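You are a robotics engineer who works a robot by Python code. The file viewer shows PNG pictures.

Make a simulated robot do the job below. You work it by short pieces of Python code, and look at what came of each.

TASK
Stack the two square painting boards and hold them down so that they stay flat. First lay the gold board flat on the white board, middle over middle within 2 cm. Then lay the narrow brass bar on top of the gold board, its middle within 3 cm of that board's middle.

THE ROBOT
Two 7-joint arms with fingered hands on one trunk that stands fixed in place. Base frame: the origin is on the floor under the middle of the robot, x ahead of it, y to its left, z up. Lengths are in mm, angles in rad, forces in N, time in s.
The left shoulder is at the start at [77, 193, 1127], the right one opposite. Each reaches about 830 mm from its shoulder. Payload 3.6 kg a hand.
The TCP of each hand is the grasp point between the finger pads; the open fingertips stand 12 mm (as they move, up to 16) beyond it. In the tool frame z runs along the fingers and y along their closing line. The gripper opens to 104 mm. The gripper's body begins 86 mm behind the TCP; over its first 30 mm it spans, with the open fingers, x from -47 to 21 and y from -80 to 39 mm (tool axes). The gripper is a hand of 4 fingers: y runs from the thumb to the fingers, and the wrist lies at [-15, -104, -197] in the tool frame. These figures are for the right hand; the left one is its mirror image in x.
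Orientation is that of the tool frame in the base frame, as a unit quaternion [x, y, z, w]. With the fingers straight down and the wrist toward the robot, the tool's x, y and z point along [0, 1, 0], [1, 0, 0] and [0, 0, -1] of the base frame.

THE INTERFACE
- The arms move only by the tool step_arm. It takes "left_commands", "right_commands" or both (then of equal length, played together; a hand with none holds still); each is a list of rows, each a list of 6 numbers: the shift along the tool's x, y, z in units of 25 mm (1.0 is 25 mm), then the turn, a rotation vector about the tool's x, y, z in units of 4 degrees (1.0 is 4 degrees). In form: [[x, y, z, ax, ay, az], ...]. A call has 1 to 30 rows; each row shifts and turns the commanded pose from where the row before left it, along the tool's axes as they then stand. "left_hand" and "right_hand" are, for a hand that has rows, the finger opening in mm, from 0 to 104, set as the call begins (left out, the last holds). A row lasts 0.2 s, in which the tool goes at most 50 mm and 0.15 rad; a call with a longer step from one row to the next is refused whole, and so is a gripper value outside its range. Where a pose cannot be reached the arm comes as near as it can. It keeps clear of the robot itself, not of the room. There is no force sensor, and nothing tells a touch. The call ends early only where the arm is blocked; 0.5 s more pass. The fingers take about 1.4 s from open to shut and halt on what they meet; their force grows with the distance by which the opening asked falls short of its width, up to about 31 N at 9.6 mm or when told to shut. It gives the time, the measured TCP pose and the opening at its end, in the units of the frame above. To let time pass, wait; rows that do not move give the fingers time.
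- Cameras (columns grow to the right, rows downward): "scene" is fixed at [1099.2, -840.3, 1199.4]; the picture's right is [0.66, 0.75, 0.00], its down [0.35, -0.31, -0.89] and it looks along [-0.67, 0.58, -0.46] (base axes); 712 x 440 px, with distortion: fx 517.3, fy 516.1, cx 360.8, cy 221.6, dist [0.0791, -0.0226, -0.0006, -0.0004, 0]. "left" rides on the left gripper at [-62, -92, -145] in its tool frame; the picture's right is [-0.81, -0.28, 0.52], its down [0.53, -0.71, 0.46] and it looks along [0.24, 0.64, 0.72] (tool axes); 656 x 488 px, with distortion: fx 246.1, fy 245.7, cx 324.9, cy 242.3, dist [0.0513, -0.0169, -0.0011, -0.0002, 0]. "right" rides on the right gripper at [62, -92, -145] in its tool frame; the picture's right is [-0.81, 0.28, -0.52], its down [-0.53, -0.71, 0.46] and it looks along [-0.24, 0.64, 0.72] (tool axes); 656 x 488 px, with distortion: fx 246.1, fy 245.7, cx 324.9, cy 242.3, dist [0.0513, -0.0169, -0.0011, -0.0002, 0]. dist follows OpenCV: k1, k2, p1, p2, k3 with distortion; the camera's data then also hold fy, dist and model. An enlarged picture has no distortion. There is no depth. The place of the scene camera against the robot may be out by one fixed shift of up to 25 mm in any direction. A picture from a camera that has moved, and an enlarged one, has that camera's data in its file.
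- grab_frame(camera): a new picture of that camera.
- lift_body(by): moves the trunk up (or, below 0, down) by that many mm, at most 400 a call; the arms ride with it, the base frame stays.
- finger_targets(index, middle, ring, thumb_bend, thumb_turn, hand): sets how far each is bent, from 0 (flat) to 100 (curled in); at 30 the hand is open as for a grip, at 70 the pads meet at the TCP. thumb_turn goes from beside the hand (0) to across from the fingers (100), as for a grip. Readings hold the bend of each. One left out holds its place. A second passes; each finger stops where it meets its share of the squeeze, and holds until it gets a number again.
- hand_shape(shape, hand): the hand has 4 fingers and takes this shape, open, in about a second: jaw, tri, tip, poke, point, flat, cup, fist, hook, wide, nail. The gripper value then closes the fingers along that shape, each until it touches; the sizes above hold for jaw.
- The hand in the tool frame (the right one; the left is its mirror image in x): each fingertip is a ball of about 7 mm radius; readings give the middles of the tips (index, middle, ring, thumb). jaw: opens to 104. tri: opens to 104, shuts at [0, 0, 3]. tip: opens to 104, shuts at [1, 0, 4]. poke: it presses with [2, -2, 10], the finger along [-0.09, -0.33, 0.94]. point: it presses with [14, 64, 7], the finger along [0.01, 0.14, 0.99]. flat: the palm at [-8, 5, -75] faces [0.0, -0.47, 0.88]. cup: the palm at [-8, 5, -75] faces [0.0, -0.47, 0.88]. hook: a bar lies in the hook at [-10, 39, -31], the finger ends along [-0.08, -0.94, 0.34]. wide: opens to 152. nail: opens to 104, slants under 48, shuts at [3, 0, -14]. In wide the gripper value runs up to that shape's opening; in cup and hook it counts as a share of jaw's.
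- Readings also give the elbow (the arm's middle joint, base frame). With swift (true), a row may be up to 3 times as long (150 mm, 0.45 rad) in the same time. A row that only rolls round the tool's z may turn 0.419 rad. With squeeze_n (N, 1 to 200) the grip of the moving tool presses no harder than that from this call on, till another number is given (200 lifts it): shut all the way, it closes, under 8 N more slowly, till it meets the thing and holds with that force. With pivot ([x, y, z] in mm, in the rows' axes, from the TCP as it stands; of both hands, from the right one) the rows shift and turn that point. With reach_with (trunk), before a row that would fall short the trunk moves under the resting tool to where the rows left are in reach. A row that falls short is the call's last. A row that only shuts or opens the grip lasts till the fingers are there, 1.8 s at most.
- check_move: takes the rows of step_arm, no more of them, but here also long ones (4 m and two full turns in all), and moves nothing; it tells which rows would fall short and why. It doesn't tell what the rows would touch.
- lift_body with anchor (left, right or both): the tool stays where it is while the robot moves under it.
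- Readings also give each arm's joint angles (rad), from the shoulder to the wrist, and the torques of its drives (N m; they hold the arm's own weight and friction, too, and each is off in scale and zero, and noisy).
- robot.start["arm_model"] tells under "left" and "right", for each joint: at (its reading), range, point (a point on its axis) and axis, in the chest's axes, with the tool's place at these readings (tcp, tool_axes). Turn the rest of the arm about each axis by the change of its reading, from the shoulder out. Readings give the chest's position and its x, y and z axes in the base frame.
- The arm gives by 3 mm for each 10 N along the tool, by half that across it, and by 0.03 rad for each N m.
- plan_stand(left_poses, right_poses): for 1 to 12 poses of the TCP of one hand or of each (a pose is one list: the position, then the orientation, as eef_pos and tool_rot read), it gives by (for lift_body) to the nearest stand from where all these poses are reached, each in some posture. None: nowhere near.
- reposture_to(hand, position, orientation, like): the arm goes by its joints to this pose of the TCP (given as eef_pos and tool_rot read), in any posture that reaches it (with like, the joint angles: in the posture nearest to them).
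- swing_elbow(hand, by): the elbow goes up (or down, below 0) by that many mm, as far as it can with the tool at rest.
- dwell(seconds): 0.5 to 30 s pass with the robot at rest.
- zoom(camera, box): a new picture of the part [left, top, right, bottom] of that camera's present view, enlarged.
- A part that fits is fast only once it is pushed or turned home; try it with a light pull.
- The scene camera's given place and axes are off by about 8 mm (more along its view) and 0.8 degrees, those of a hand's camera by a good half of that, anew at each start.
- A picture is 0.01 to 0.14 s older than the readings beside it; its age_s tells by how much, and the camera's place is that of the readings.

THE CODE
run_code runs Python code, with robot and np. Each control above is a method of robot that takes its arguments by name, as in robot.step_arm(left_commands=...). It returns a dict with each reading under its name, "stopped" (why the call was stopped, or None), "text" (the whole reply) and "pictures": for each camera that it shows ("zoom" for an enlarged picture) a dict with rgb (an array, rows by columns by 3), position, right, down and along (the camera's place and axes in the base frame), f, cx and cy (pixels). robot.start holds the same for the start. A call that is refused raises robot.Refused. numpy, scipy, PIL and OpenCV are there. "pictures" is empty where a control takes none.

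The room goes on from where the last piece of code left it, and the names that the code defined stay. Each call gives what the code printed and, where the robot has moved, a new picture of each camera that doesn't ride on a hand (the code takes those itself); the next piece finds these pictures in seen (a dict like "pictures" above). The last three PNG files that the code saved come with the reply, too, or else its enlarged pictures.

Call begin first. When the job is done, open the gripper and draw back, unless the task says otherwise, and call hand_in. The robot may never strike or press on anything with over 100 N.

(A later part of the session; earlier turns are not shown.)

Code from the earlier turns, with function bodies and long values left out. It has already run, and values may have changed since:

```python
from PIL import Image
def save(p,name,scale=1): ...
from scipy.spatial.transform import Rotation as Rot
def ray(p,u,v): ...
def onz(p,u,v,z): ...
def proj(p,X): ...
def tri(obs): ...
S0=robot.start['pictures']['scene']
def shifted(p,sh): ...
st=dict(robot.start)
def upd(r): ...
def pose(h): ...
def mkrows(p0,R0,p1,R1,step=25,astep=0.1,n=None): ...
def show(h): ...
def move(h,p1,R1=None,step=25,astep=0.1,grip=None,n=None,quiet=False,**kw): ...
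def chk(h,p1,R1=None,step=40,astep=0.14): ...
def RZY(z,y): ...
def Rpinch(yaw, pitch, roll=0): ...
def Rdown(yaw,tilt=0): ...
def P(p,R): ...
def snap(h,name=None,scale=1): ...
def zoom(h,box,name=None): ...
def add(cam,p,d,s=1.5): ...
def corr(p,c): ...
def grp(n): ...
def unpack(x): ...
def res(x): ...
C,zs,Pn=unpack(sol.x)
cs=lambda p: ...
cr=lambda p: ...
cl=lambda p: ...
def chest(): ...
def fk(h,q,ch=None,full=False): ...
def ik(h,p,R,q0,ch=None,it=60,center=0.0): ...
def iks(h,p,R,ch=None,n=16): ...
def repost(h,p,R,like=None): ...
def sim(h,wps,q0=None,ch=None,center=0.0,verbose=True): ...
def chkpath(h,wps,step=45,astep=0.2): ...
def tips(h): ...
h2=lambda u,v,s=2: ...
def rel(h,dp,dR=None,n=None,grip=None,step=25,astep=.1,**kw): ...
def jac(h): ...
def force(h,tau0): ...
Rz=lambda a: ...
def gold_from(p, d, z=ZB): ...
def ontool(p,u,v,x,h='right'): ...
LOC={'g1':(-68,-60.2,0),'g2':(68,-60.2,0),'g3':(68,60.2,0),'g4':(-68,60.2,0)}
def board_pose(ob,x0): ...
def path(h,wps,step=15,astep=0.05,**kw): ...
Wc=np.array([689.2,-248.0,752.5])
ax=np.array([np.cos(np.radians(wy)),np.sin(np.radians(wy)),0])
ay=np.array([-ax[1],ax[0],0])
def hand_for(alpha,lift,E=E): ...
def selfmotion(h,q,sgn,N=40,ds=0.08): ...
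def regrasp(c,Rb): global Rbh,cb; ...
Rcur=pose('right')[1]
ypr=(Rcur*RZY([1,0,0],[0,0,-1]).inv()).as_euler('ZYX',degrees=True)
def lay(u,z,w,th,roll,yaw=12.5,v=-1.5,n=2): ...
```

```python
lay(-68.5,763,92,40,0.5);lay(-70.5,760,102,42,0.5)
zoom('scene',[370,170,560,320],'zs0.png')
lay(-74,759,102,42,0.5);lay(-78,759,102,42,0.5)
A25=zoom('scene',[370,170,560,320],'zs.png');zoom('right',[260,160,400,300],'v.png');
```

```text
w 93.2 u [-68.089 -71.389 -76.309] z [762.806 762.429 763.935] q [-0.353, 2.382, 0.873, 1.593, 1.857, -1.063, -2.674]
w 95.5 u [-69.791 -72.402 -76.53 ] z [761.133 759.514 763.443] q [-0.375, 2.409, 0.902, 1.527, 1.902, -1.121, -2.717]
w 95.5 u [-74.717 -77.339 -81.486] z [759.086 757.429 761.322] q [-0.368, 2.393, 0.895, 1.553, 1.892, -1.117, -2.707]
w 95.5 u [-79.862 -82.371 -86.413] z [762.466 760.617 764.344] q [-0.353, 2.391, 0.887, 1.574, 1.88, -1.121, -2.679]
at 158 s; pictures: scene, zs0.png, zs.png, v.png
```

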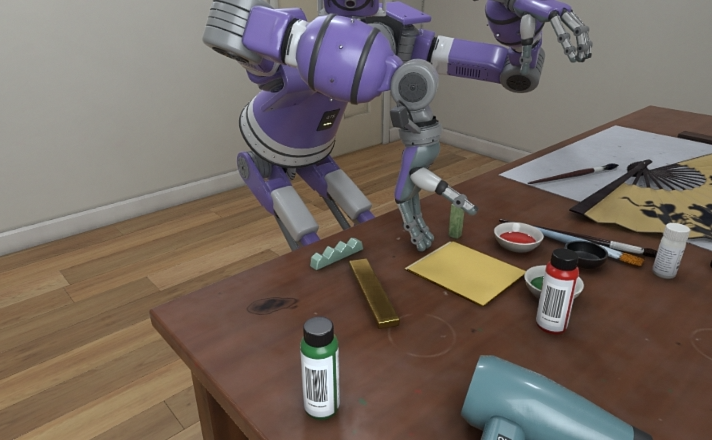

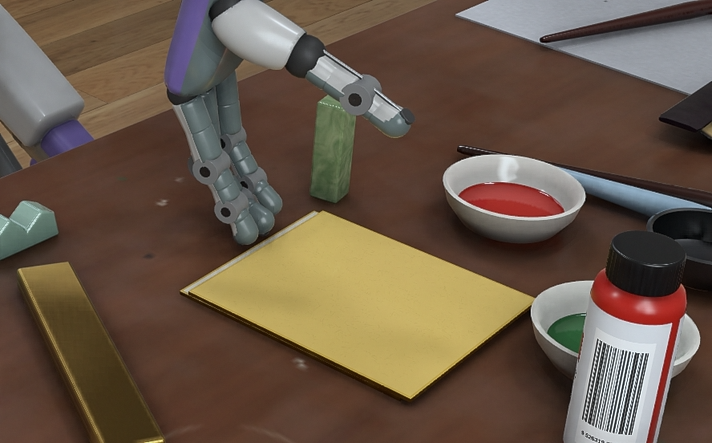

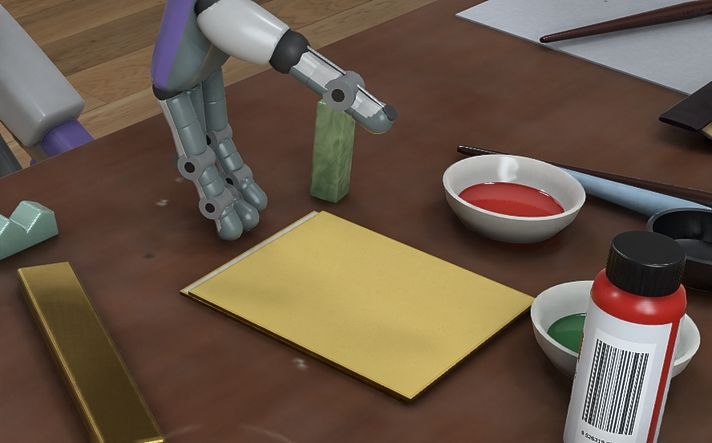

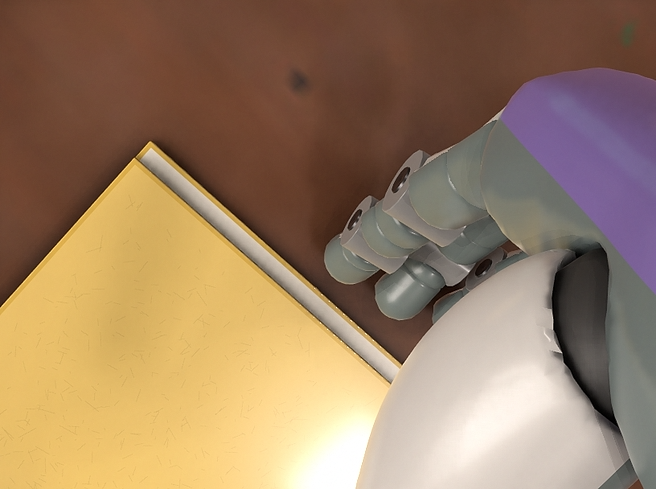

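```python
p0,R0_=pose('right')
wps=[(p0+[-8,-5,30],R0_),(p0+[-60,-70,70],Rpinch(5,30)),((520,-450,900),Rpinch(0,15))]
chkpath('right',wps,step=30,astep=.1)
print('gold',gold_from(cs(A25),dict(g1=(188,292),g2=(411,399),g4=(322,211)),755))
print('white a,b',[onz(cs(A25),u,v,752.5) for u,v in [(179,291),(314,211)]])
```

```text
12 every row is in reach
right fingertips at the last pose, as now bent (base frame): [[508.0, -455.0, 843.0], [509.0, -437.0, 841.0], [505.0, -421.0, 842.0], [537.0, -449.0, 955.0]]
gold (array([ 695.59 , -247.657]), 4.2, 0.8)
white a,b [array([ 626.018, -313.21 ,  752.5  ]), array([ 617.324, -191.639,  752.5  ])]
at 160 s; pictures: scene
```

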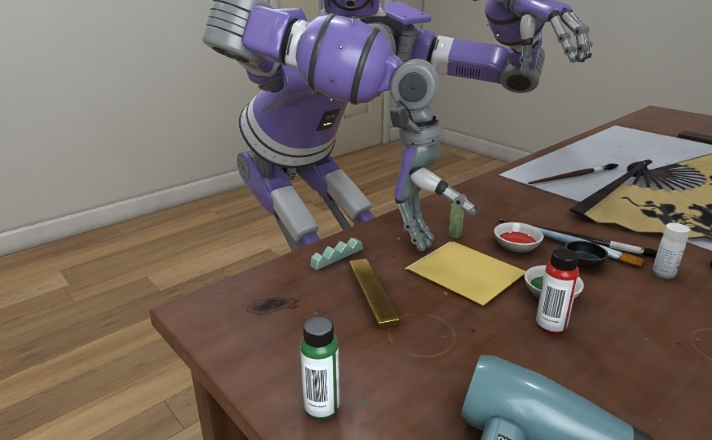

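```python
path('right',wps,step=25,astep=.1)
Bc=np.mean([Pn[k] for k in('bar1','bar2','bar3','bar4')],0);print(Bc)
Rb1,Rb2=Rdown(63.4),Rdown(53)
PL=[((642,-396,762),Rb1),((642,-396,820),Rb1),((695,-248,820),Rb2),((695,-248,767),Rb2)]
print(robot.plan_stand(right_poses=[P(p,R) for p,R in PL])['text'])
for p,R in PL:
    print(p)
    for o in iks('right',p,R,n=12)[:4]:print('   ',o[0],round(o[1],2),o[2])
```

```text
13 rows; err [-0.7  0.7 -3.5] 0.31
right t 165.4 p [ 519.3 -449.3  896.5] z [ 0.966  0.005 -0.257] y [-0.257 -0.002 -0.966] w 95.5 q [0.197, 1.347, 0.874, 2.082, 1.351, -1.372, -2.803] elb [100.3, -502.4, 928.0]
[ 642.043 -396.013  762.677]
by: None
(642, -396, 762)
    [ 2.03   0.822 -1.046  0.649 -1.324  1.505  1.814] 0.5 [ 334.595 -404.034  943.341]
    [ 1.969  0.791 -0.841  0.649  1.657 -1.561 -1.319] 0.45 [ 337.001 -399.356  933.114]
    [ 2.142  0.237  1.38   0.649 -0.722 -1.848 -1.876] 0.16 [ 401.454 -293.931  953.047]
(642, -396, 820)
    [ 2.256  0.843 -1.372  0.637 -1.109  1.522  1.843] 0.49 [ 334.981 -406.63   986.635]
    [ 2.105  0.795 -0.9    0.637  1.674 -1.639 -1.265] 0.37 [ 341.025 -399.458  963.628]
    [-0.549  2.378  0.721  0.637 -0.282  1.35   1.637] 0.19 [ 338.408 -394.488 1039.08 ]
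    [ 2.247  0.245  1.347  0.637 -0.758 -1.916 -1.822] 0.09 [ 401.934 -295.902  985.124]
(695, -248, 820)
    [ 2.187  0.713 -1.278  0.961 -1.336  1.253  2.41 ] 0.59 [ 360.35  -375.709  971.917]
    [ 2.017  0.641 -0.865  0.961  1.503 -1.415 -0.718] 0.59 [ 366.702 -361.4    937.075]
    [ 2.139 -0.157  1.17   0.961 -0.587 -1.823 -1.498] 0.18 [ 417.79  -170.409  956.394]
    [-0.494  2.518  0.799  0.961 -0.442  0.939  2.127] 0.05 [ 358.883 -357.835 1063.638]
(695, -248, 767)
    [ 1.899  0.633 -0.821  0.97   1.464 -1.348 -0.761] 0.66 [ 360.895 -360.193  907.514]
    [ 2.12   0.724 -1.349  0.97  -1.29   1.139  2.361] 0.64 [ 357.287 -378.14   953.045]
    [ 1.941  0.661 -0.932  0.97  -1.594  1.301  2.383] 0.62 [ 359.624 -365.807  916.881]
    [ 2.044 -0.163  1.18   0.97  -0.54  -1.759 -1.54 ] 0.24 [ 413.965 -168.866  926.45 ]
at 166 s; pictures: scene
```

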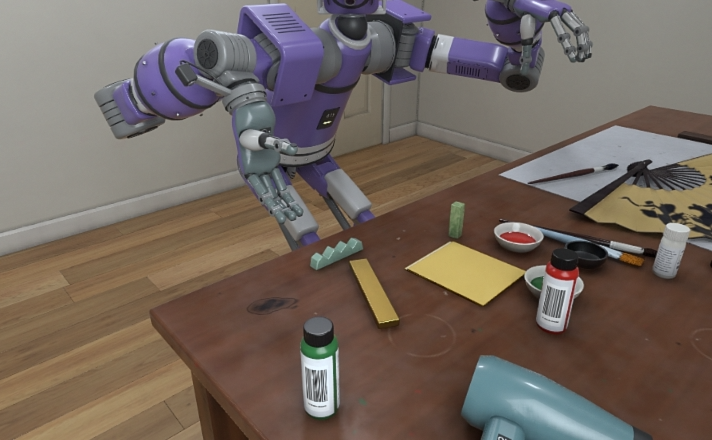

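```python
for p,R in PL: print(p,robot.plan_stand(right_poses=[P(p,R)])['text'])
q0=np.array(st['right_joint angles'])
for p,R in [((600,-420,880),Rdown(45,10)),((620,-410,870),Rdown(55,5))]:
    q,e,m,el=ik('right',p,R,[2.0,0.8,-0.9,0.9,1.6,-1.5,-1.0],center=0.3)
    pth=np.array([fk('right',q0+(q-q0)*s)[0] for s in np.linspace(0,1,11)]);print(q,e,m,el,pth.min(0),pth.max(0))
print(chk('right',(600,-420,880),Rdown(45,10)))
```

```text
(642, -396, 762) by: -100.0
(642, -396, 820) by: None
(695, -248, 820) by: -100.0
(695, -248, 767) by: -100.0
[ 1.882  1.138 -0.689  1.168  1.809 -1.44  -0.81 ] 2.6583153952516505e-13 0.5666979256812752 [ 251.91  -468.208  947.491] [ 519.185 -481.641  833.638] [ 600.    -420.     896.619]
[ 2.082  0.976 -0.865  0.898  1.78  -1.586 -1.025] 3.7950079746386405e-13 0.42130601957576697 [ 299.698 -438.729  965.903] [ 519.185 -494.775  798.183] [ 620.    -410.     896.619]
every row is in reach
right fingertips at the last pose, as now bent (base frame): [[636.0, -375.0, 889.0], [649.0, -387.0, 888.0], [661.0, -398.0, 892.0], [560.0, -460.0, 870.0]]
at 169 s; pictures: scene
```

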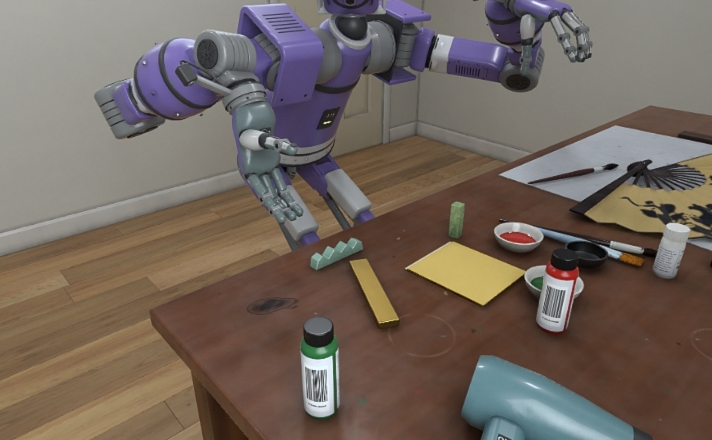

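```python
p0,R0_=pose('right');p1,R1=np.array((590,-430,900.)),Rdown(45,10);rv=(R0_.inv()*R1).as_rotvec()
for s in np.linspace(0,1,6):
    R=R0_*Rot.from_rotvec(rv*s);p=p0+(p1-p0)*s
    print([ (p+R.apply(x)).round().tolist() for x in [(-15,-104,-197),(62,-92,-145),(-47,74,0),(0,-68,0)]])
chkpath('right',[(p1,R1),((642,-396,820),Rb1)]+PL,step=45,astep=.25)
```

```text
[[356.0, -435.0, 1048.0], [403.0, -512.0, 1023.0], [500.0, -402.0, 825.0], [537.0, -449.0, 962.0]]
[[398.0, -432.0, 1074.0], [412.0, -506.0, 1019.0], [528.0, -373.0, 848.0], [554.0, -474.0, 955.0]]
[[441.0, -446.0, 1094.0], [422.0, -497.0, 1018.0], [566.0, -359.0, 874.0], [561.0, -493.0, 940.0]]
[[476.0, -475.0, 1101.0], [433.0, -487.0, 1019.0], [607.0, -363.0, 897.0], [558.0, -502.0, 920.0]]
[[497.0, -508.0, 1095.0], [447.0, -477.0, 1022.0], [646.0, -382.0, 911.0], [550.0, -497.0, 901.0]]
[[504.0, -537.0, 1076.0], [464.0, -468.0, 1027.0], [675.0, -412.0, 913.0], [543.0, -477.0, 888.0]]
24 every row is in reach
right fingertips at the last pose, as now bent (base frame): [[726.0, -199.0, 767.0], [741.0, -209.0, 766.0], [754.0, -218.0, 770.0], [661.0, -295.0, 767.0]]
at 171 s; pictures: scene
```

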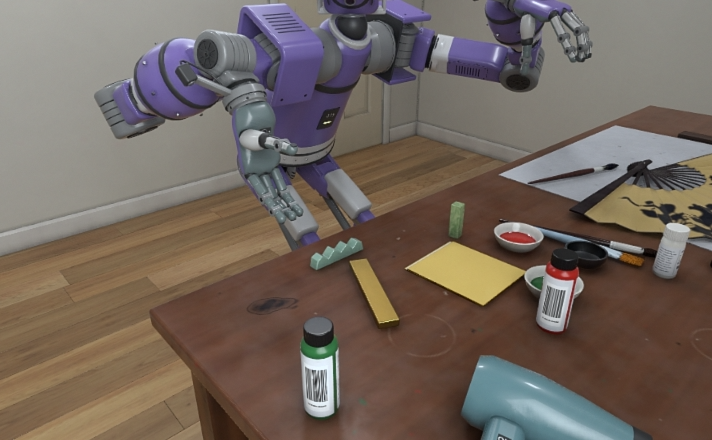

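```python
path('right',[(p1,R1)],step=25,astep=.12,right_hand=60,squeeze_n=25)
chkpath('right',[((642,-396,810),Rb1)]+PL,step=30,astep=.15)
```

```text
22 rows; err [ 1.  -0.6  0.9] 0.49
right t 178.0 p [ 591.  -430.6  900.9] z [ 0.12   0.122 -0.985] y [0.702 0.691 0.172] w 60.5 q [-0.124, 1.97, 0.778, 1.147, 2.534, -1.145, -1.044] elb [223.0, -473.3, 1056.8]
16 every row is in reach
right fingertips at the last pose, as now bent (base frame): [[712.0, -214.0, 765.0], [726.0, -224.0, 765.0], [739.0, -233.0, 769.0], [672.0, -277.0, 766.0]]
at 178 s; pictures: scene
```

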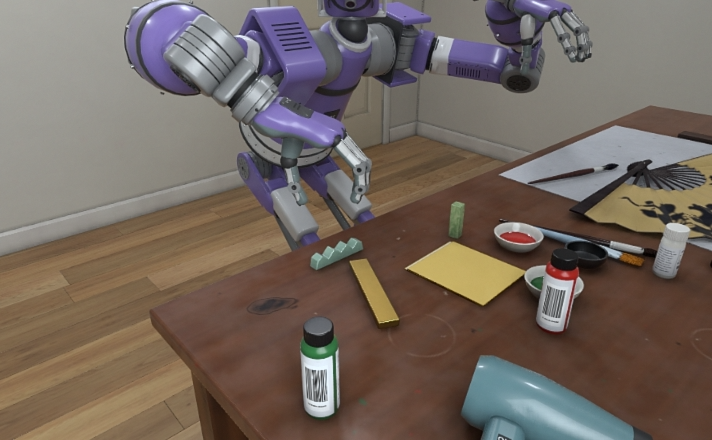

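```python
pb=np.array([642,-396,0.])-Rb1.apply([-4,0,0]);pb[2]=805
path('right',[(pb,Rb1)],step=15,astep=.06);print(tips('right'),st['right_fingertips'])
V26=snap('right','v.png',2);A26=zoom('scene',[300,190,480,340],'zs.png')
```

```text
8 rows; err [ 0.577  0.809 -0.8  ] 0.0
right t 180.8 p [ 639.  -393.4  804.2] z [ 0.  0. -1.] y [0.448 0.894 0.   ] w 60.5 q [-0.658, 2.283, 1.101, 0.712, 2.531, -1.347, -1.4] elb [328.3, -413.9, 1015.1]
[[ 649.71  -357.272  800.1  ]
 [ 665.313 -364.973  800.3  ]
 [ 680.246 -371.332  803.9  ]
 [ 622.209 -427.602  801.1  ]] [[6.6, 37.1, 4.1], [-10.8, 37.2, 3.9], [-27.0, 38.2, 0.3], [-0.3, -38.1, 3.1]]
at 181 s; pictures: scene, v.png, zs.png
```

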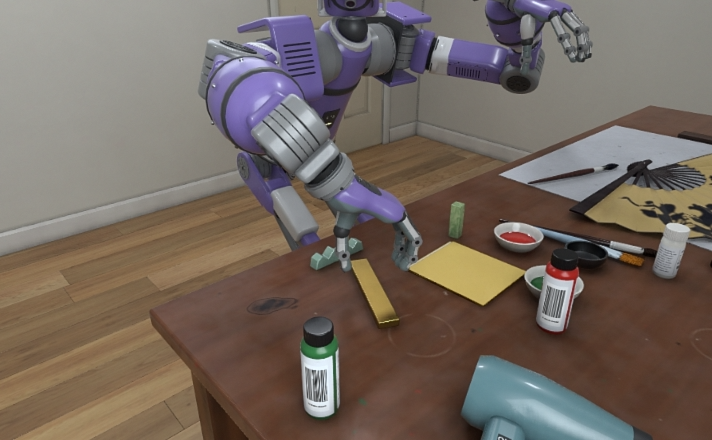

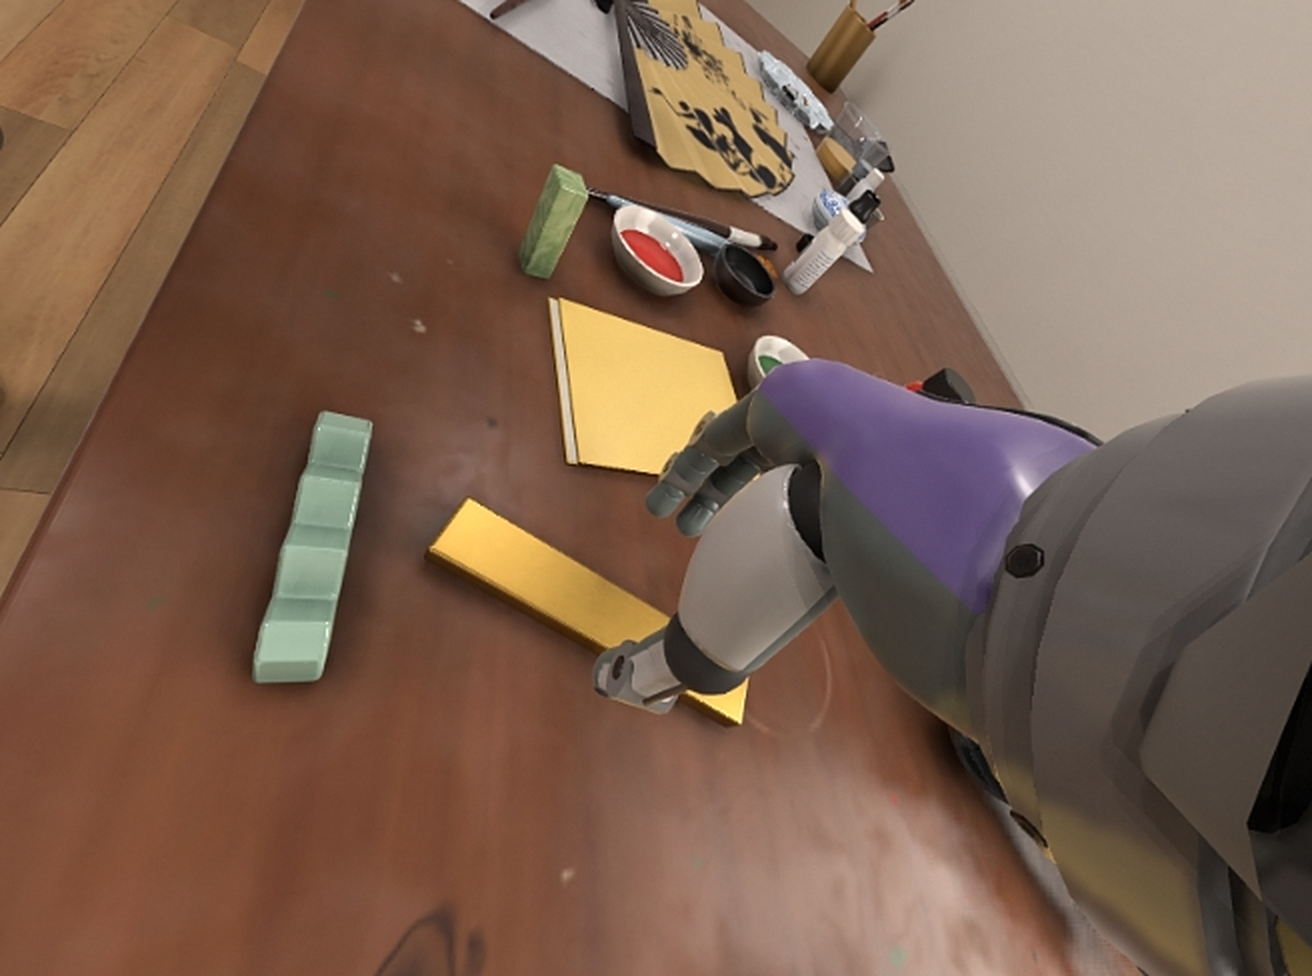

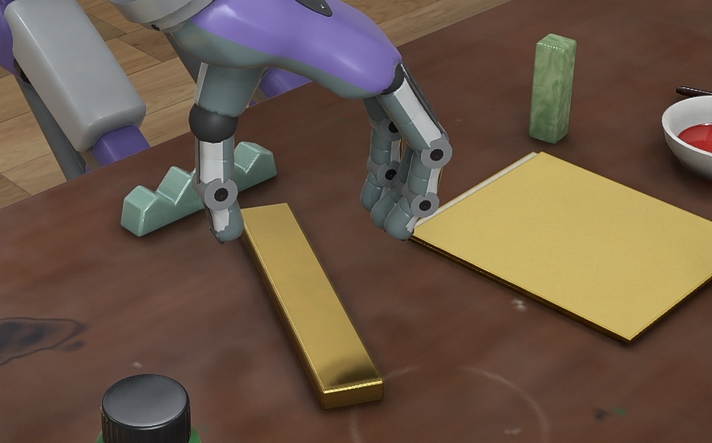

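```python
print([onz(cr(V26),*h2(u,v),762) for u,v in [(428,549),(470,498),(742,722)]],[onz(cs(A26),u,v,762) for u,v in [(287,203),(383,380),(322,389)]])
rel('right',(0,0,-30),n=5,grip=50);print(tips('right'))
dz=758.8-tips('right')[:,2].min();rel('right',(0,0,dz),n=4);show('right');print(tips('right'))
A27=zoom('scene',[320,230,440,340],'zs.png');zoom('right',[230,200,420,380],'v.png');
```

```text
[array([ 562.885, -375.557,  762.   ]), array([ 576.701, -350.781,  762.   ]), array([ 705.524, -444.743,  762.   ])] [array([ 576.705, -347.792,  762.   ]), array([ 717.92 , -418.315,  762.   ]), array([ 704.552, -443.093,  762.   ])]
[[ 647.648 -361.255  772.802]
 [ 663.518 -369.538  773.037]
 [ 678.579 -375.403  776.769]
 [ 624.531 -422.822  774.486]]
right t 184.0 p [ 639.7 -393.9  762.1] z [ 0.002 -0.    -1.   ] y [0.448 0.894 0.   ] w 49.8 q [-0.745, 2.278, 1.114, 0.721, 2.548, -1.281, -1.449] elb [330.6, -414.2, 993.7]
[[ 648.448 -362.155  758.002]
 [ 664.318 -370.438  758.237]
 [ 679.379 -376.303  761.969]
 [ 625.331 -423.722  759.686]]
at 184 s; pictures: scene, zs.png, v.png
```

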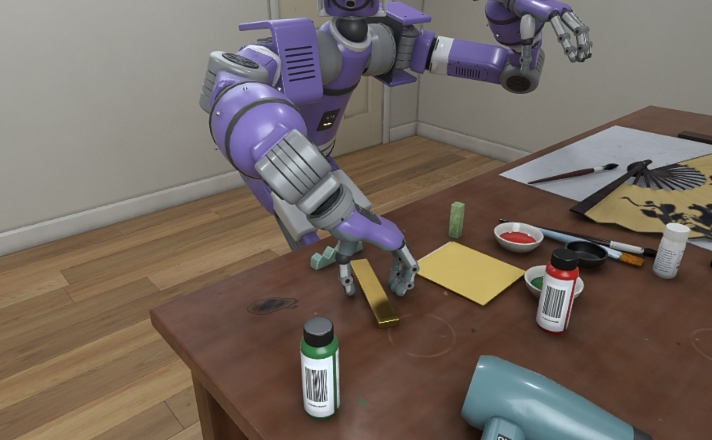

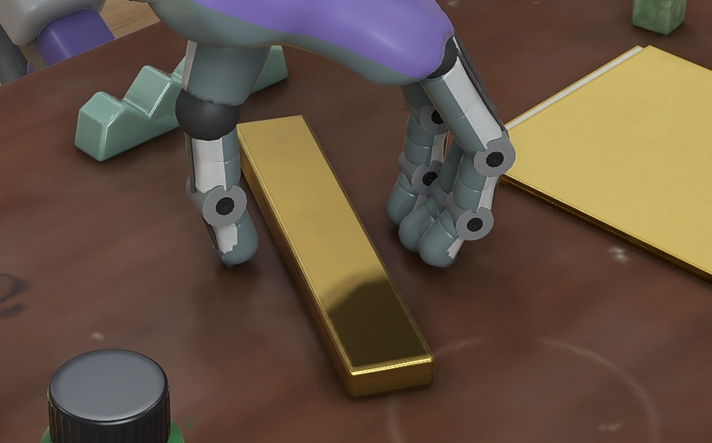

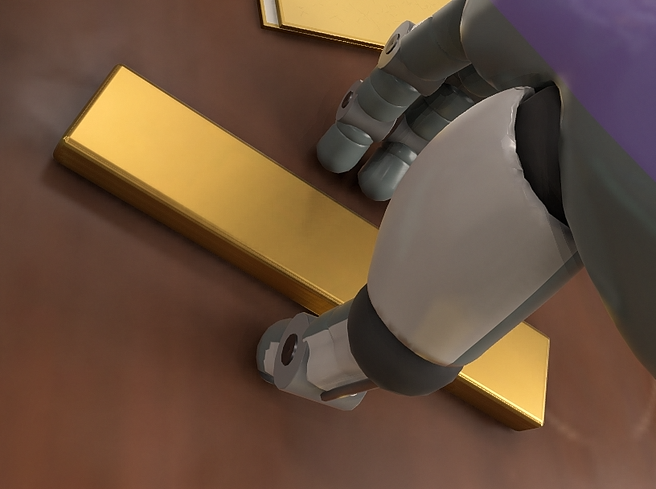

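```python
rel('right',(-0.7,-1.4,0))
upd(robot.step_arm(right_commands=[[0]*6]*5,right_hand=0,squeeze_n=25));upd(robot.dwell(seconds=0.6));print(tips('right'),st['right_fingertips'],st['right_grip_width'],st['right_bend'])
zoom('scene',[320,230,440,340],'zs0.png')
rel('right',(0,0,16),n=4);show('right');print(tips('right'),st['right_fingertips'],st['right_bend'])
A28=zoom('scene',[320,220,440,330],'zs.png');zoom('right',[230,200,420,380],'v.png');
```

```text
[[ 640.627 -376.836  758.834]
 [ 655.682 -384.516  758.859]
 [ 670.593 -392.025  763.084]
 [ 627.928 -413.96   760.249]] [[5.4, 17.7, 4.1], [-11.5, 17.5, 4.1], [-28.2, 17.4, -0.1], [0.3, -21.2, 2.6]] 20.6 [61.0, 62.0, 62.0, 60.0, 100.0]
right t 188.8 p [ 637.8 -394.8  778.9] z [ 0.     0.002 -1.   ] y [0.448 0.894 0.002] w 20.6 q [-0.709, 2.272, 1.11, 0.73, 2.536, -1.304, -1.424] elb [325.7, -414.2, 1000.8]
[[ 641.301 -376.19   774.938]
 [ 655.92  -384.293  774.829]
 [ 669.867 -392.18   778.62 ]
 [ 626.699 -413.392  775.859]] [[5.2, 18.2, 4.0], [-11.5, 17.5, 4.1], [-27.5, 16.7, 0.3], [1.6, -21.6, 3.0]] [61.0, 62.0, 63.0, 60.0, 100.0]
at 189 s; pictures: scene, zs0.png, zs.png, v.png
```

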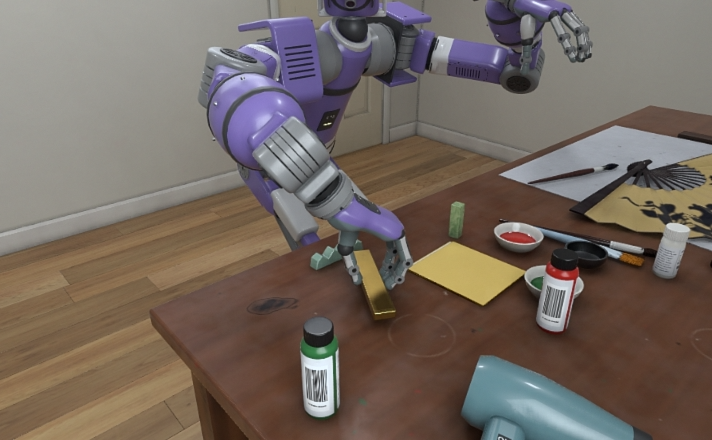

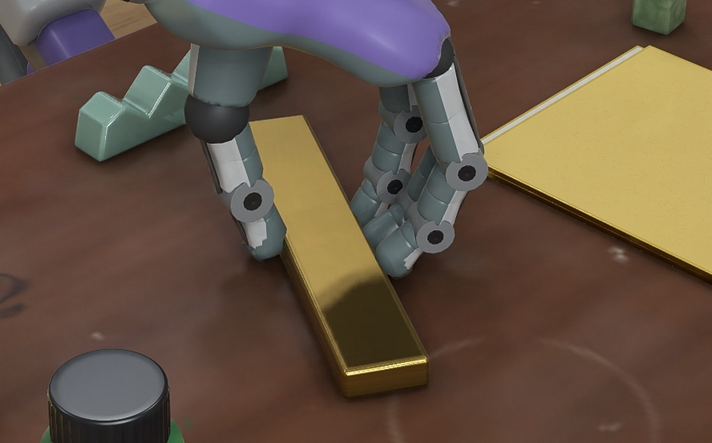

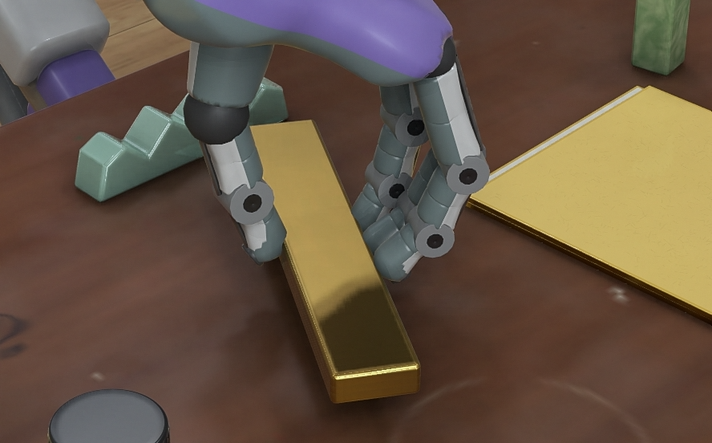

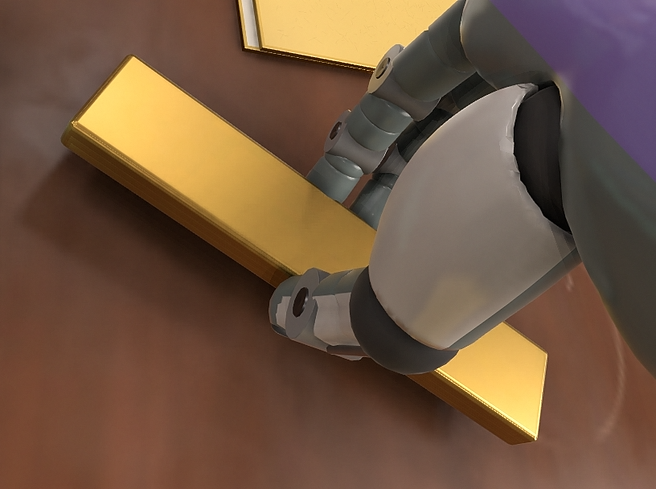

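```python
off=Rb1.inv().apply(np.array([641,-396.5,0])-np.array([638.3,-395,0]))
Rb2=Rdown(55);pt=np.array([695,-248.7,0])-Rb2.apply(off)
wps=[((638,-395,795),Rb1),((pt[0],pt[1],795),Rb2),((pt[0],pt[1],783),Rb2)]
chkpath('right',wps+[((pt[0],pt[1],766),Rb2)],step=20)
path('right',wps,step=10,astep=.03);print(st['right_fingertips'],st['right_grip_width'])
A29=zoom('scene',[390,190,560,320],'zs.png');V29=snap('right','v.png',2)
```

```text
11 every row is in reach
right fingertips at the last pose, as now bent (base frame): [[699.0, -229.0, 761.0], [712.0, -238.0, 761.0], [725.0, -249.0, 766.0], [679.0, -263.0, 762.0]]
20 rows; err [-0.548  0.122 -0.4  ] 0.32
right t 193.1 p [ 692.  -246.7  782.6] z [-0.003 -0.003 -1.   ] y [ 0.571  0.821 -0.004] w 19.7 q [-0.661, 2.443, 1.108, 0.974, 2.412, -0.979, -0.953] elb [361.6, -374.7, 1015.2]
[[5.2, 18.2, 4.0], [-11.4, 18.6, 5.2], [-27.5, 15.4, 0.3], [0.2, -20.9, 3.4]] 19.7
at 193 s; pictures: scene, zs.png, v.png
```

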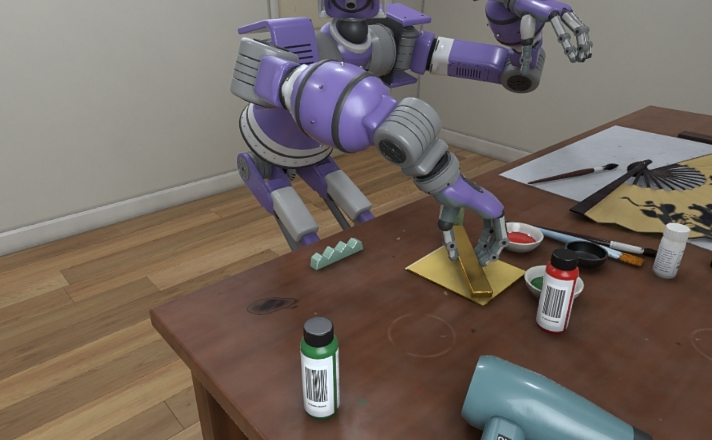

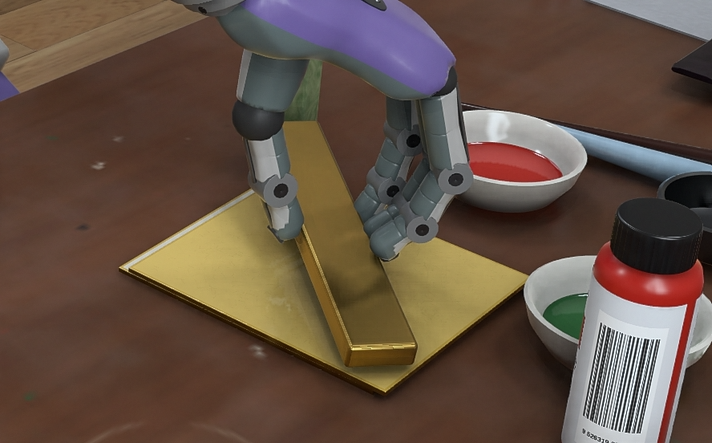

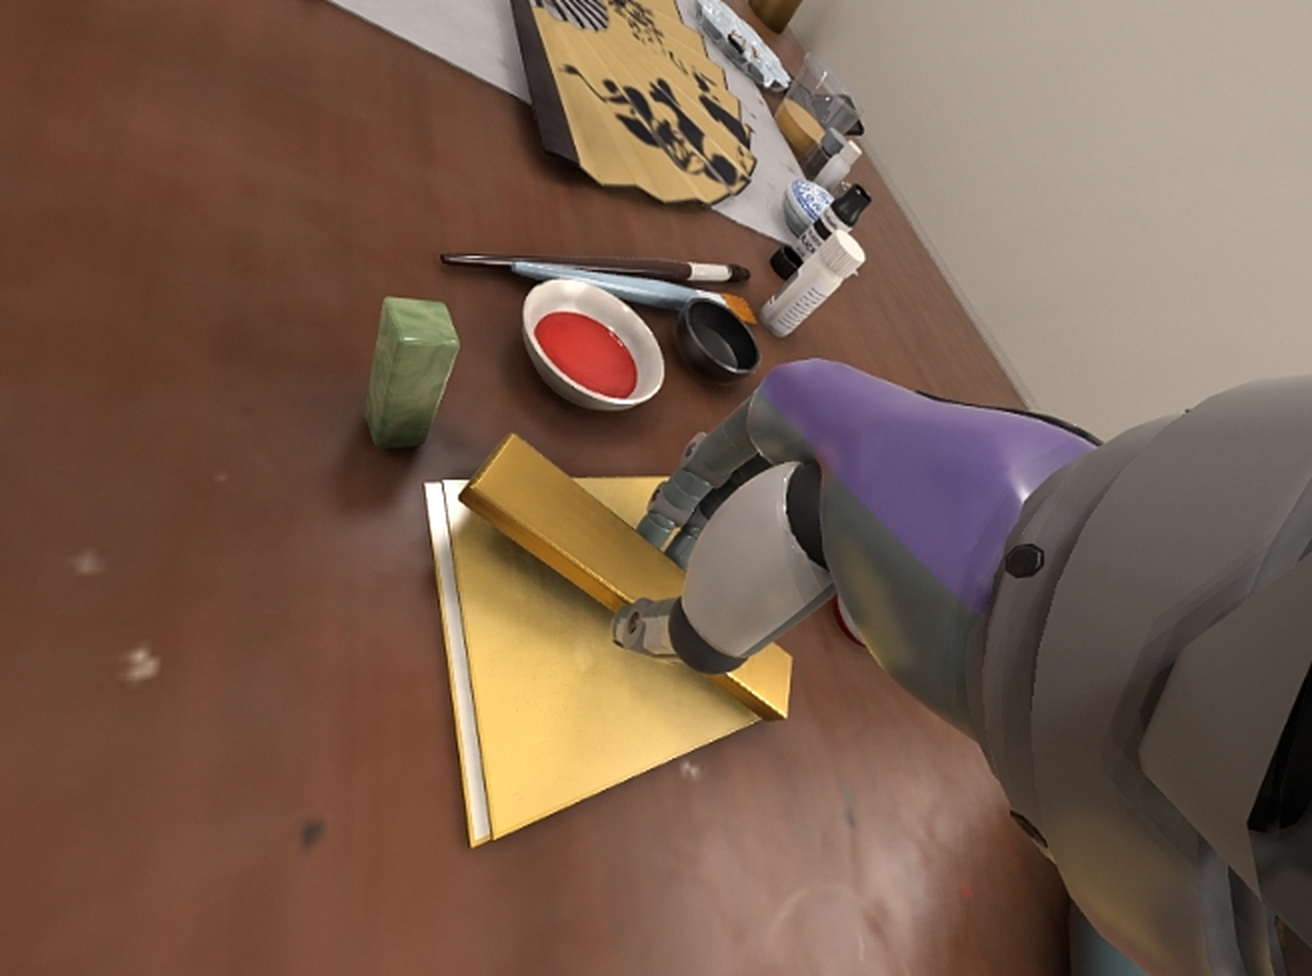

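```python
LOCg=dict(LOC);LOC={'bar1':(-79,-13.8,0),'bar2':(-79,13.8,0),'bar3':(79,13.8,0),'bar4':(79,-13.8,0)}
cbar,Rbar=board_pose([(cs(A29),dict(bar2=(318,122),bar3=(417,345),bar4=(350,347))),(cr(V29),dict(bar1=h2(463,492),bar2=h2(512,433),bar3=h2(792,657),bar4=h2(786,714)))],[695,-248,782,-37,0,0])
print(gold_from(cr(V29),dict(g1=h2(494,838),g4=h2(442,480)),755),gold_from(cs(A29),dict(g1=(128,269),g2=(385,390)),755))
```

```text
centre [ 694.817 -248.23   779.737] yaw,pitch,roll [-35.829   7.713   1.11 ] rms 1.4
{'bar1': [623.2, -213.6, 790.1], 'bar2': [639.5, -191.2, 790.6], 'bar3': [766.4, -282.9, 769.4], 'bar4': [750.2, -305.2, 768.9]}
(array([ 695.921, -247.584]), 4.3, 0.1) (array([ 694.218, -247.623]), 5.0, 0.7)
at 193 s; pictures: none, as the robot has not moved
```

```python
lat=Rot.from_euler('z',-36,degrees=True).apply([0,1,0]);dR=Rot.from_rotvec(lat*np.radians(-6.5))
p0,R0_=pose('right');chkpath('right',[(p0,dR*R0_),(p0+[0,0,-16],dR*R0_),(p0+[0,0,60],dR*R0_)],step=20,astep=.05)
rel('right',(0,0,-4),dR,n=4);tau0=np.array(st['right_joint torques']);print(pose('right')[0],tau0)
zoom('scene',[420,210,540,315],'zs0.png')
for i in range(3):
    rel('right',(0,0,-3.2),n=2);print(pose('right')[0],force('right',tau0),st['right_joint torques'],tips('right')[:,2])
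A30=zoom('scene',[420,210,540,315],'zs.png');V30=zoom('right',[190,190,420,430],'v.png')
```

```text
8 every row is in reach
right fingertips at the last pose, as now bent (base frame): [[699.0, -229.0, 838.0], [712.0, -238.0, 839.0], [723.0, -250.0, 846.0], [680.0, -264.0, 840.0]]
[ 690.8 -247.3  777.9] [20.    1.59  8.2  -2.38  0.57  0.93  0.13]
[ 692.2 -245.8  774.8] [-0.928 -0.386  1.139] [19.27, 1.7, 8.4, -2.47, 0.63, 0.91, 0.07] [770.199 771.951 777.595 771.441]
[ 692.2 -246.3  772.1] [-2.248 -1.401  1.561] [19.35, 2.47, 8.6, -2.53, 0.66, 0.95, 0.07] [767.499 769.251 774.895 768.741]
[ 689.9 -246.   768.7] [ 0.117 -0.129  1.147] [19.09, 1.45, 8.16, -2.17, 0.53, 0.83, 0.09] [764.063 765.856 772.561 765.369]
at 196 s; pictures: scene, zs0.png, zs.png, v.png
```

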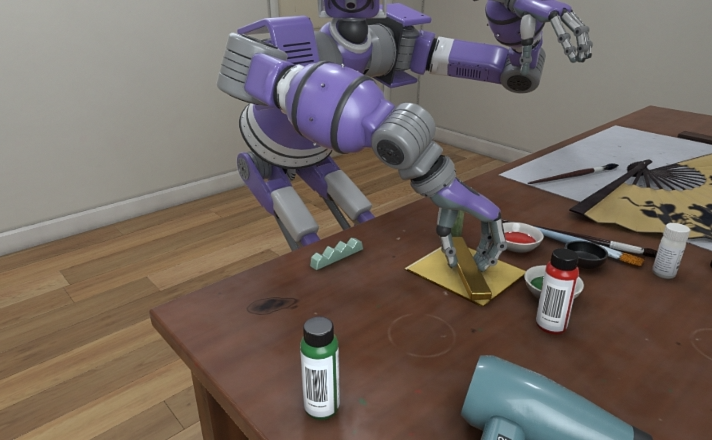

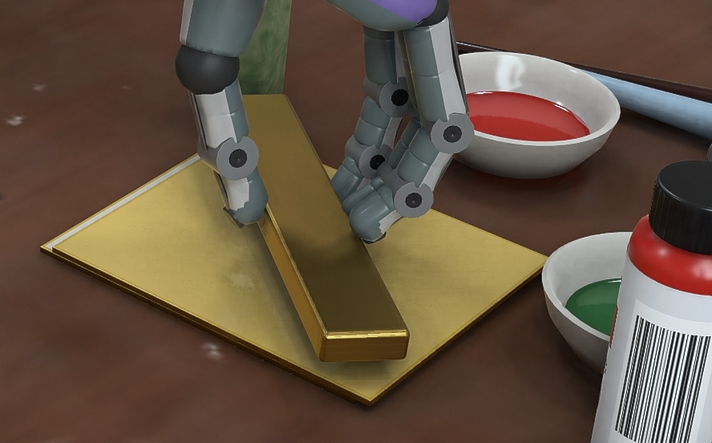

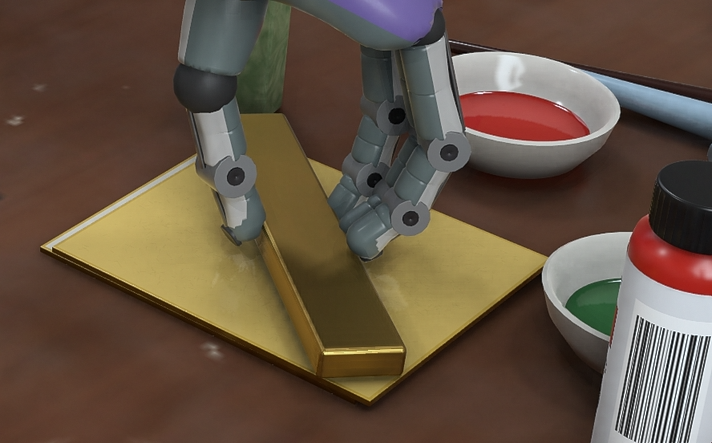

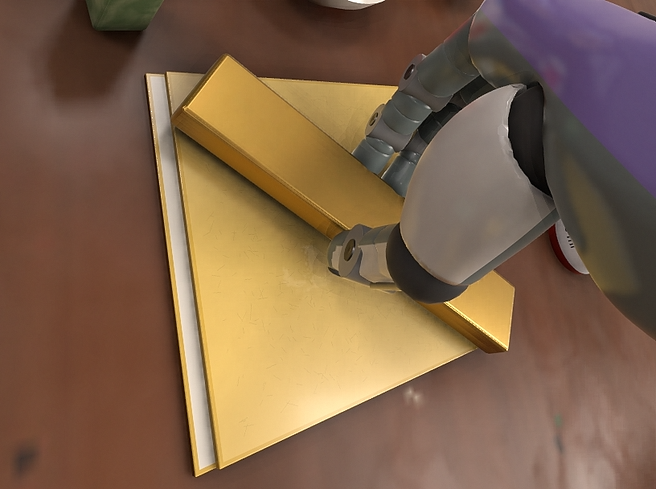

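```python
cbar,Rbar=board_pose([(cs(A30),dict(bar2=(283,114),bar3=(405,348),bar4=(323,351))),(cr(V30),dict(bar1=(180,107),bar2=(228,53),bar3=(515,288),bar4=(508,349)))],[695,-248,770,-37,0,0])
for i in range(2):
    rel('right',(0,0,-1.2),n=1);print(pose('right')[0],force('right',tau0),st['right_joint torques'],tips('right')[:,2])
A31=zoom('scene',[420,210,540,315],'zs.png');V31=zoom('right',[190,190,420,430],'v.png')
```

```text
centre [ 695.124 -250.763  768.767] yaw,pitch,roll [-36.704   0.272   1.279] rms 2.54
{'bar1': [623.5, -214.6, 768.8], 'bar2': [640.0, -192.5, 769.5], 'bar3': [766.7, -286.9, 768.7], 'bar4': [750.2, -309.0, 768.1]}
[ 692.2 -246.8  768.2] [-1.716 -1.035  2.797] [18.41, 2.19, 8.15, -2.5, 0.65, 0.67, 0.1] [763.528 765.362 772.11  764.897]
[ 692.5 -246.8  768.1] [-2.637 -1.337  4.871] [17.44, 2.42, 7.51, -2.39, 0.58, 0.7, 0.1] [763.428 765.262 772.658 764.797]
at 197 s; pictures: scene, zs.png, v.png
```

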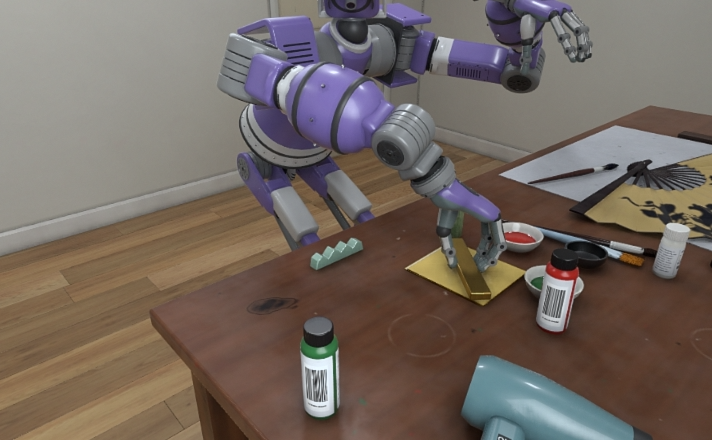

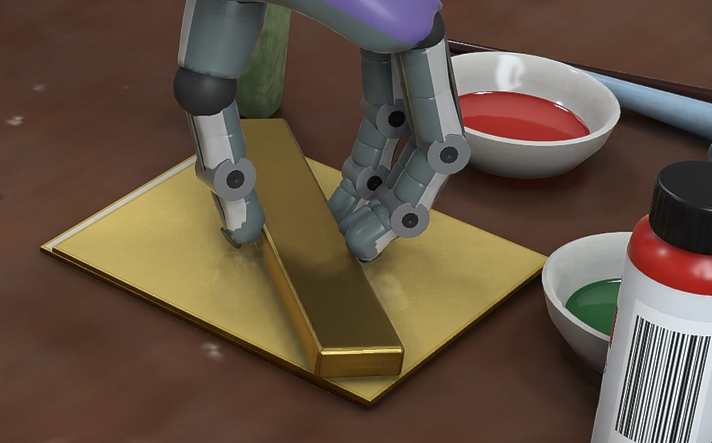

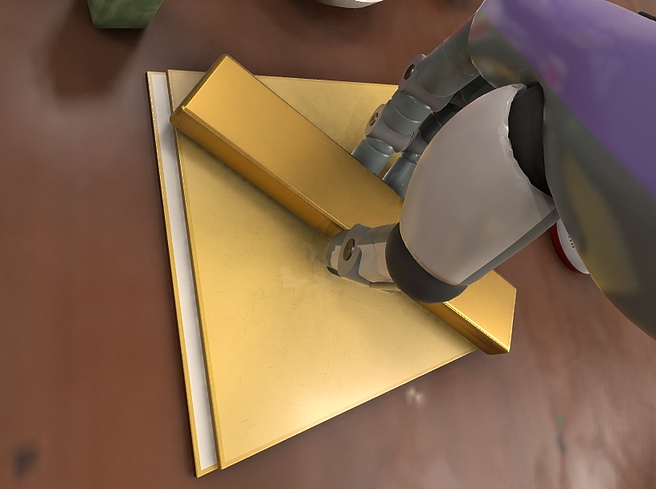

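```python
rel('right',(0,0,1.0),n=3,grip=48);print(st['right_grip_width'],tips('right')[:,2])
zoom('scene',[420,210,540,315],'zs0.png')
if st['right_grip_width']>40:
    rel('right',(0,0,25),n=4);rel('right',(0,0,40),n=3);show('right')
zoom('scene',[390,190,560,320],'zs.png');
p0,R0_=pose('right');wps=[((640,-330,880),Rdown(40,10)),((540,-420,930),Rdown(15,10))];chkpath('right',wps,step=30,astep=.1)
```

```text
48.4 [761.452 764.402 770.719 764.798]
right t 201.5 p [ 691.8 -246.8  830.9] z [ 0.093 -0.069 -0.993] y [ 0.571  0.821 -0.003] w 47.8 q [-0.515, 2.396, 1.065, 1.131, 2.302, -0.92, -0.85] elb [342.3, -386.0, 1049.8]
9 every row is in reach
right fingertips at the last pose, as now bent (base frame): [[568.0, -405.0, 932.0], [573.0, -422.0, 932.0], [576.0, -438.0, 936.0], [510.0, -427.0, 922.0]]
at 202 s; pictures: scene, zs0.png, zs.png
```

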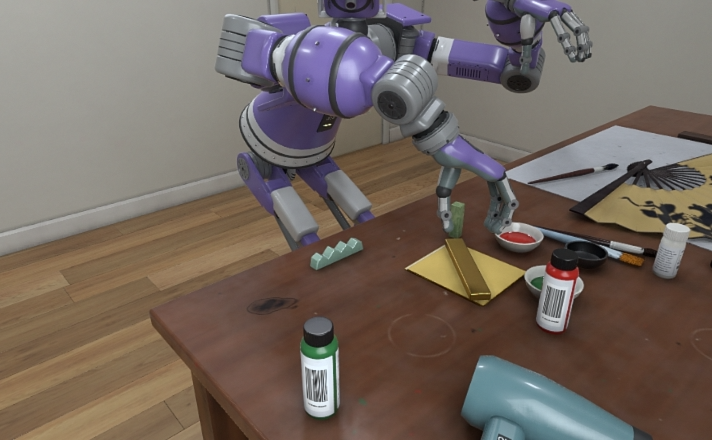

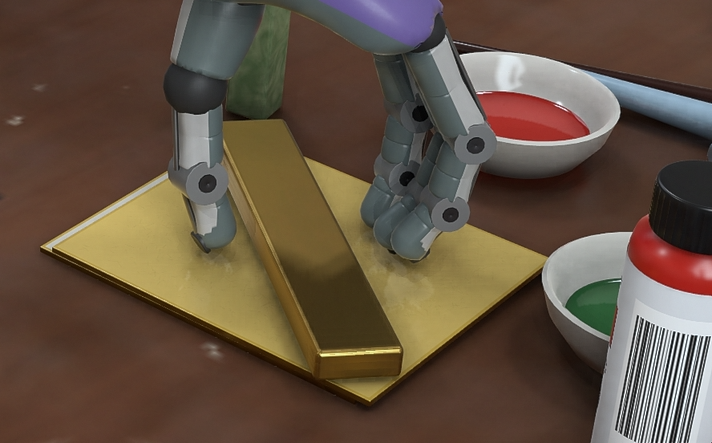

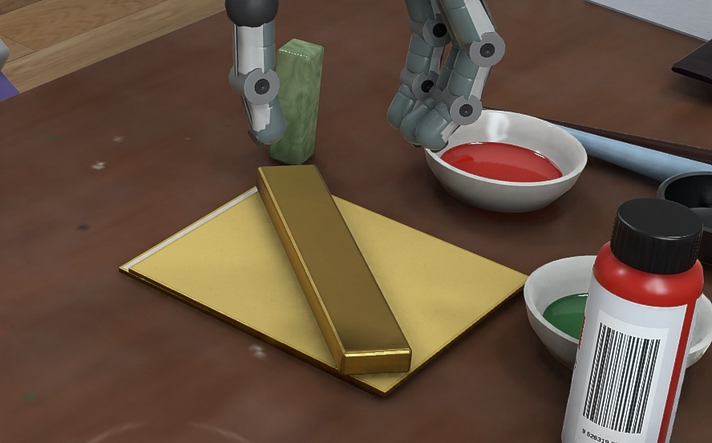

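```python
path('right',wps,step=25,astep=.08)
upd(robot.step_arm(right_commands=[[0]*6]*3,right_hand=104));upd(robot.dwell(seconds=2))
AF=zoom('scene',[390,190,560,320],'zs.png')
ph=proj(cr(snap('right')),[695,-248,760]);VF=zoom('right',[int(ph[0]-90),int(ph[1]-70),int(ph[0]+90),int(ph[1]+70)],'v.png')
SF=robot.grab_frame(camera='scene')['pictures']['scene']
d=np.abs(SF['rgb'].astype(int)-S0['rgb'].astype(int)).max(2);Image.fromarray(np.vstack([SF['rgb'],np.repeat(np.clip(d*3,0,255).astype(np.uint8)[...,None],3,2)])).save('diff.png')
```

```text
11 rows; err [0.2 2.2 2.4] 0.52
right t 204.2 p [ 540.2 -417.8  932.4] z [ 0.172  0.041 -0.984] y [0.952 0.249 0.177] w 47.8 q [0.133, 1.625, 0.942, 1.747, 1.703, -1.119, -0.019] elb [143.9, -503.4, 996.8]
at 214 s; pictures: scene, zs.png, v.png, diff.png
```

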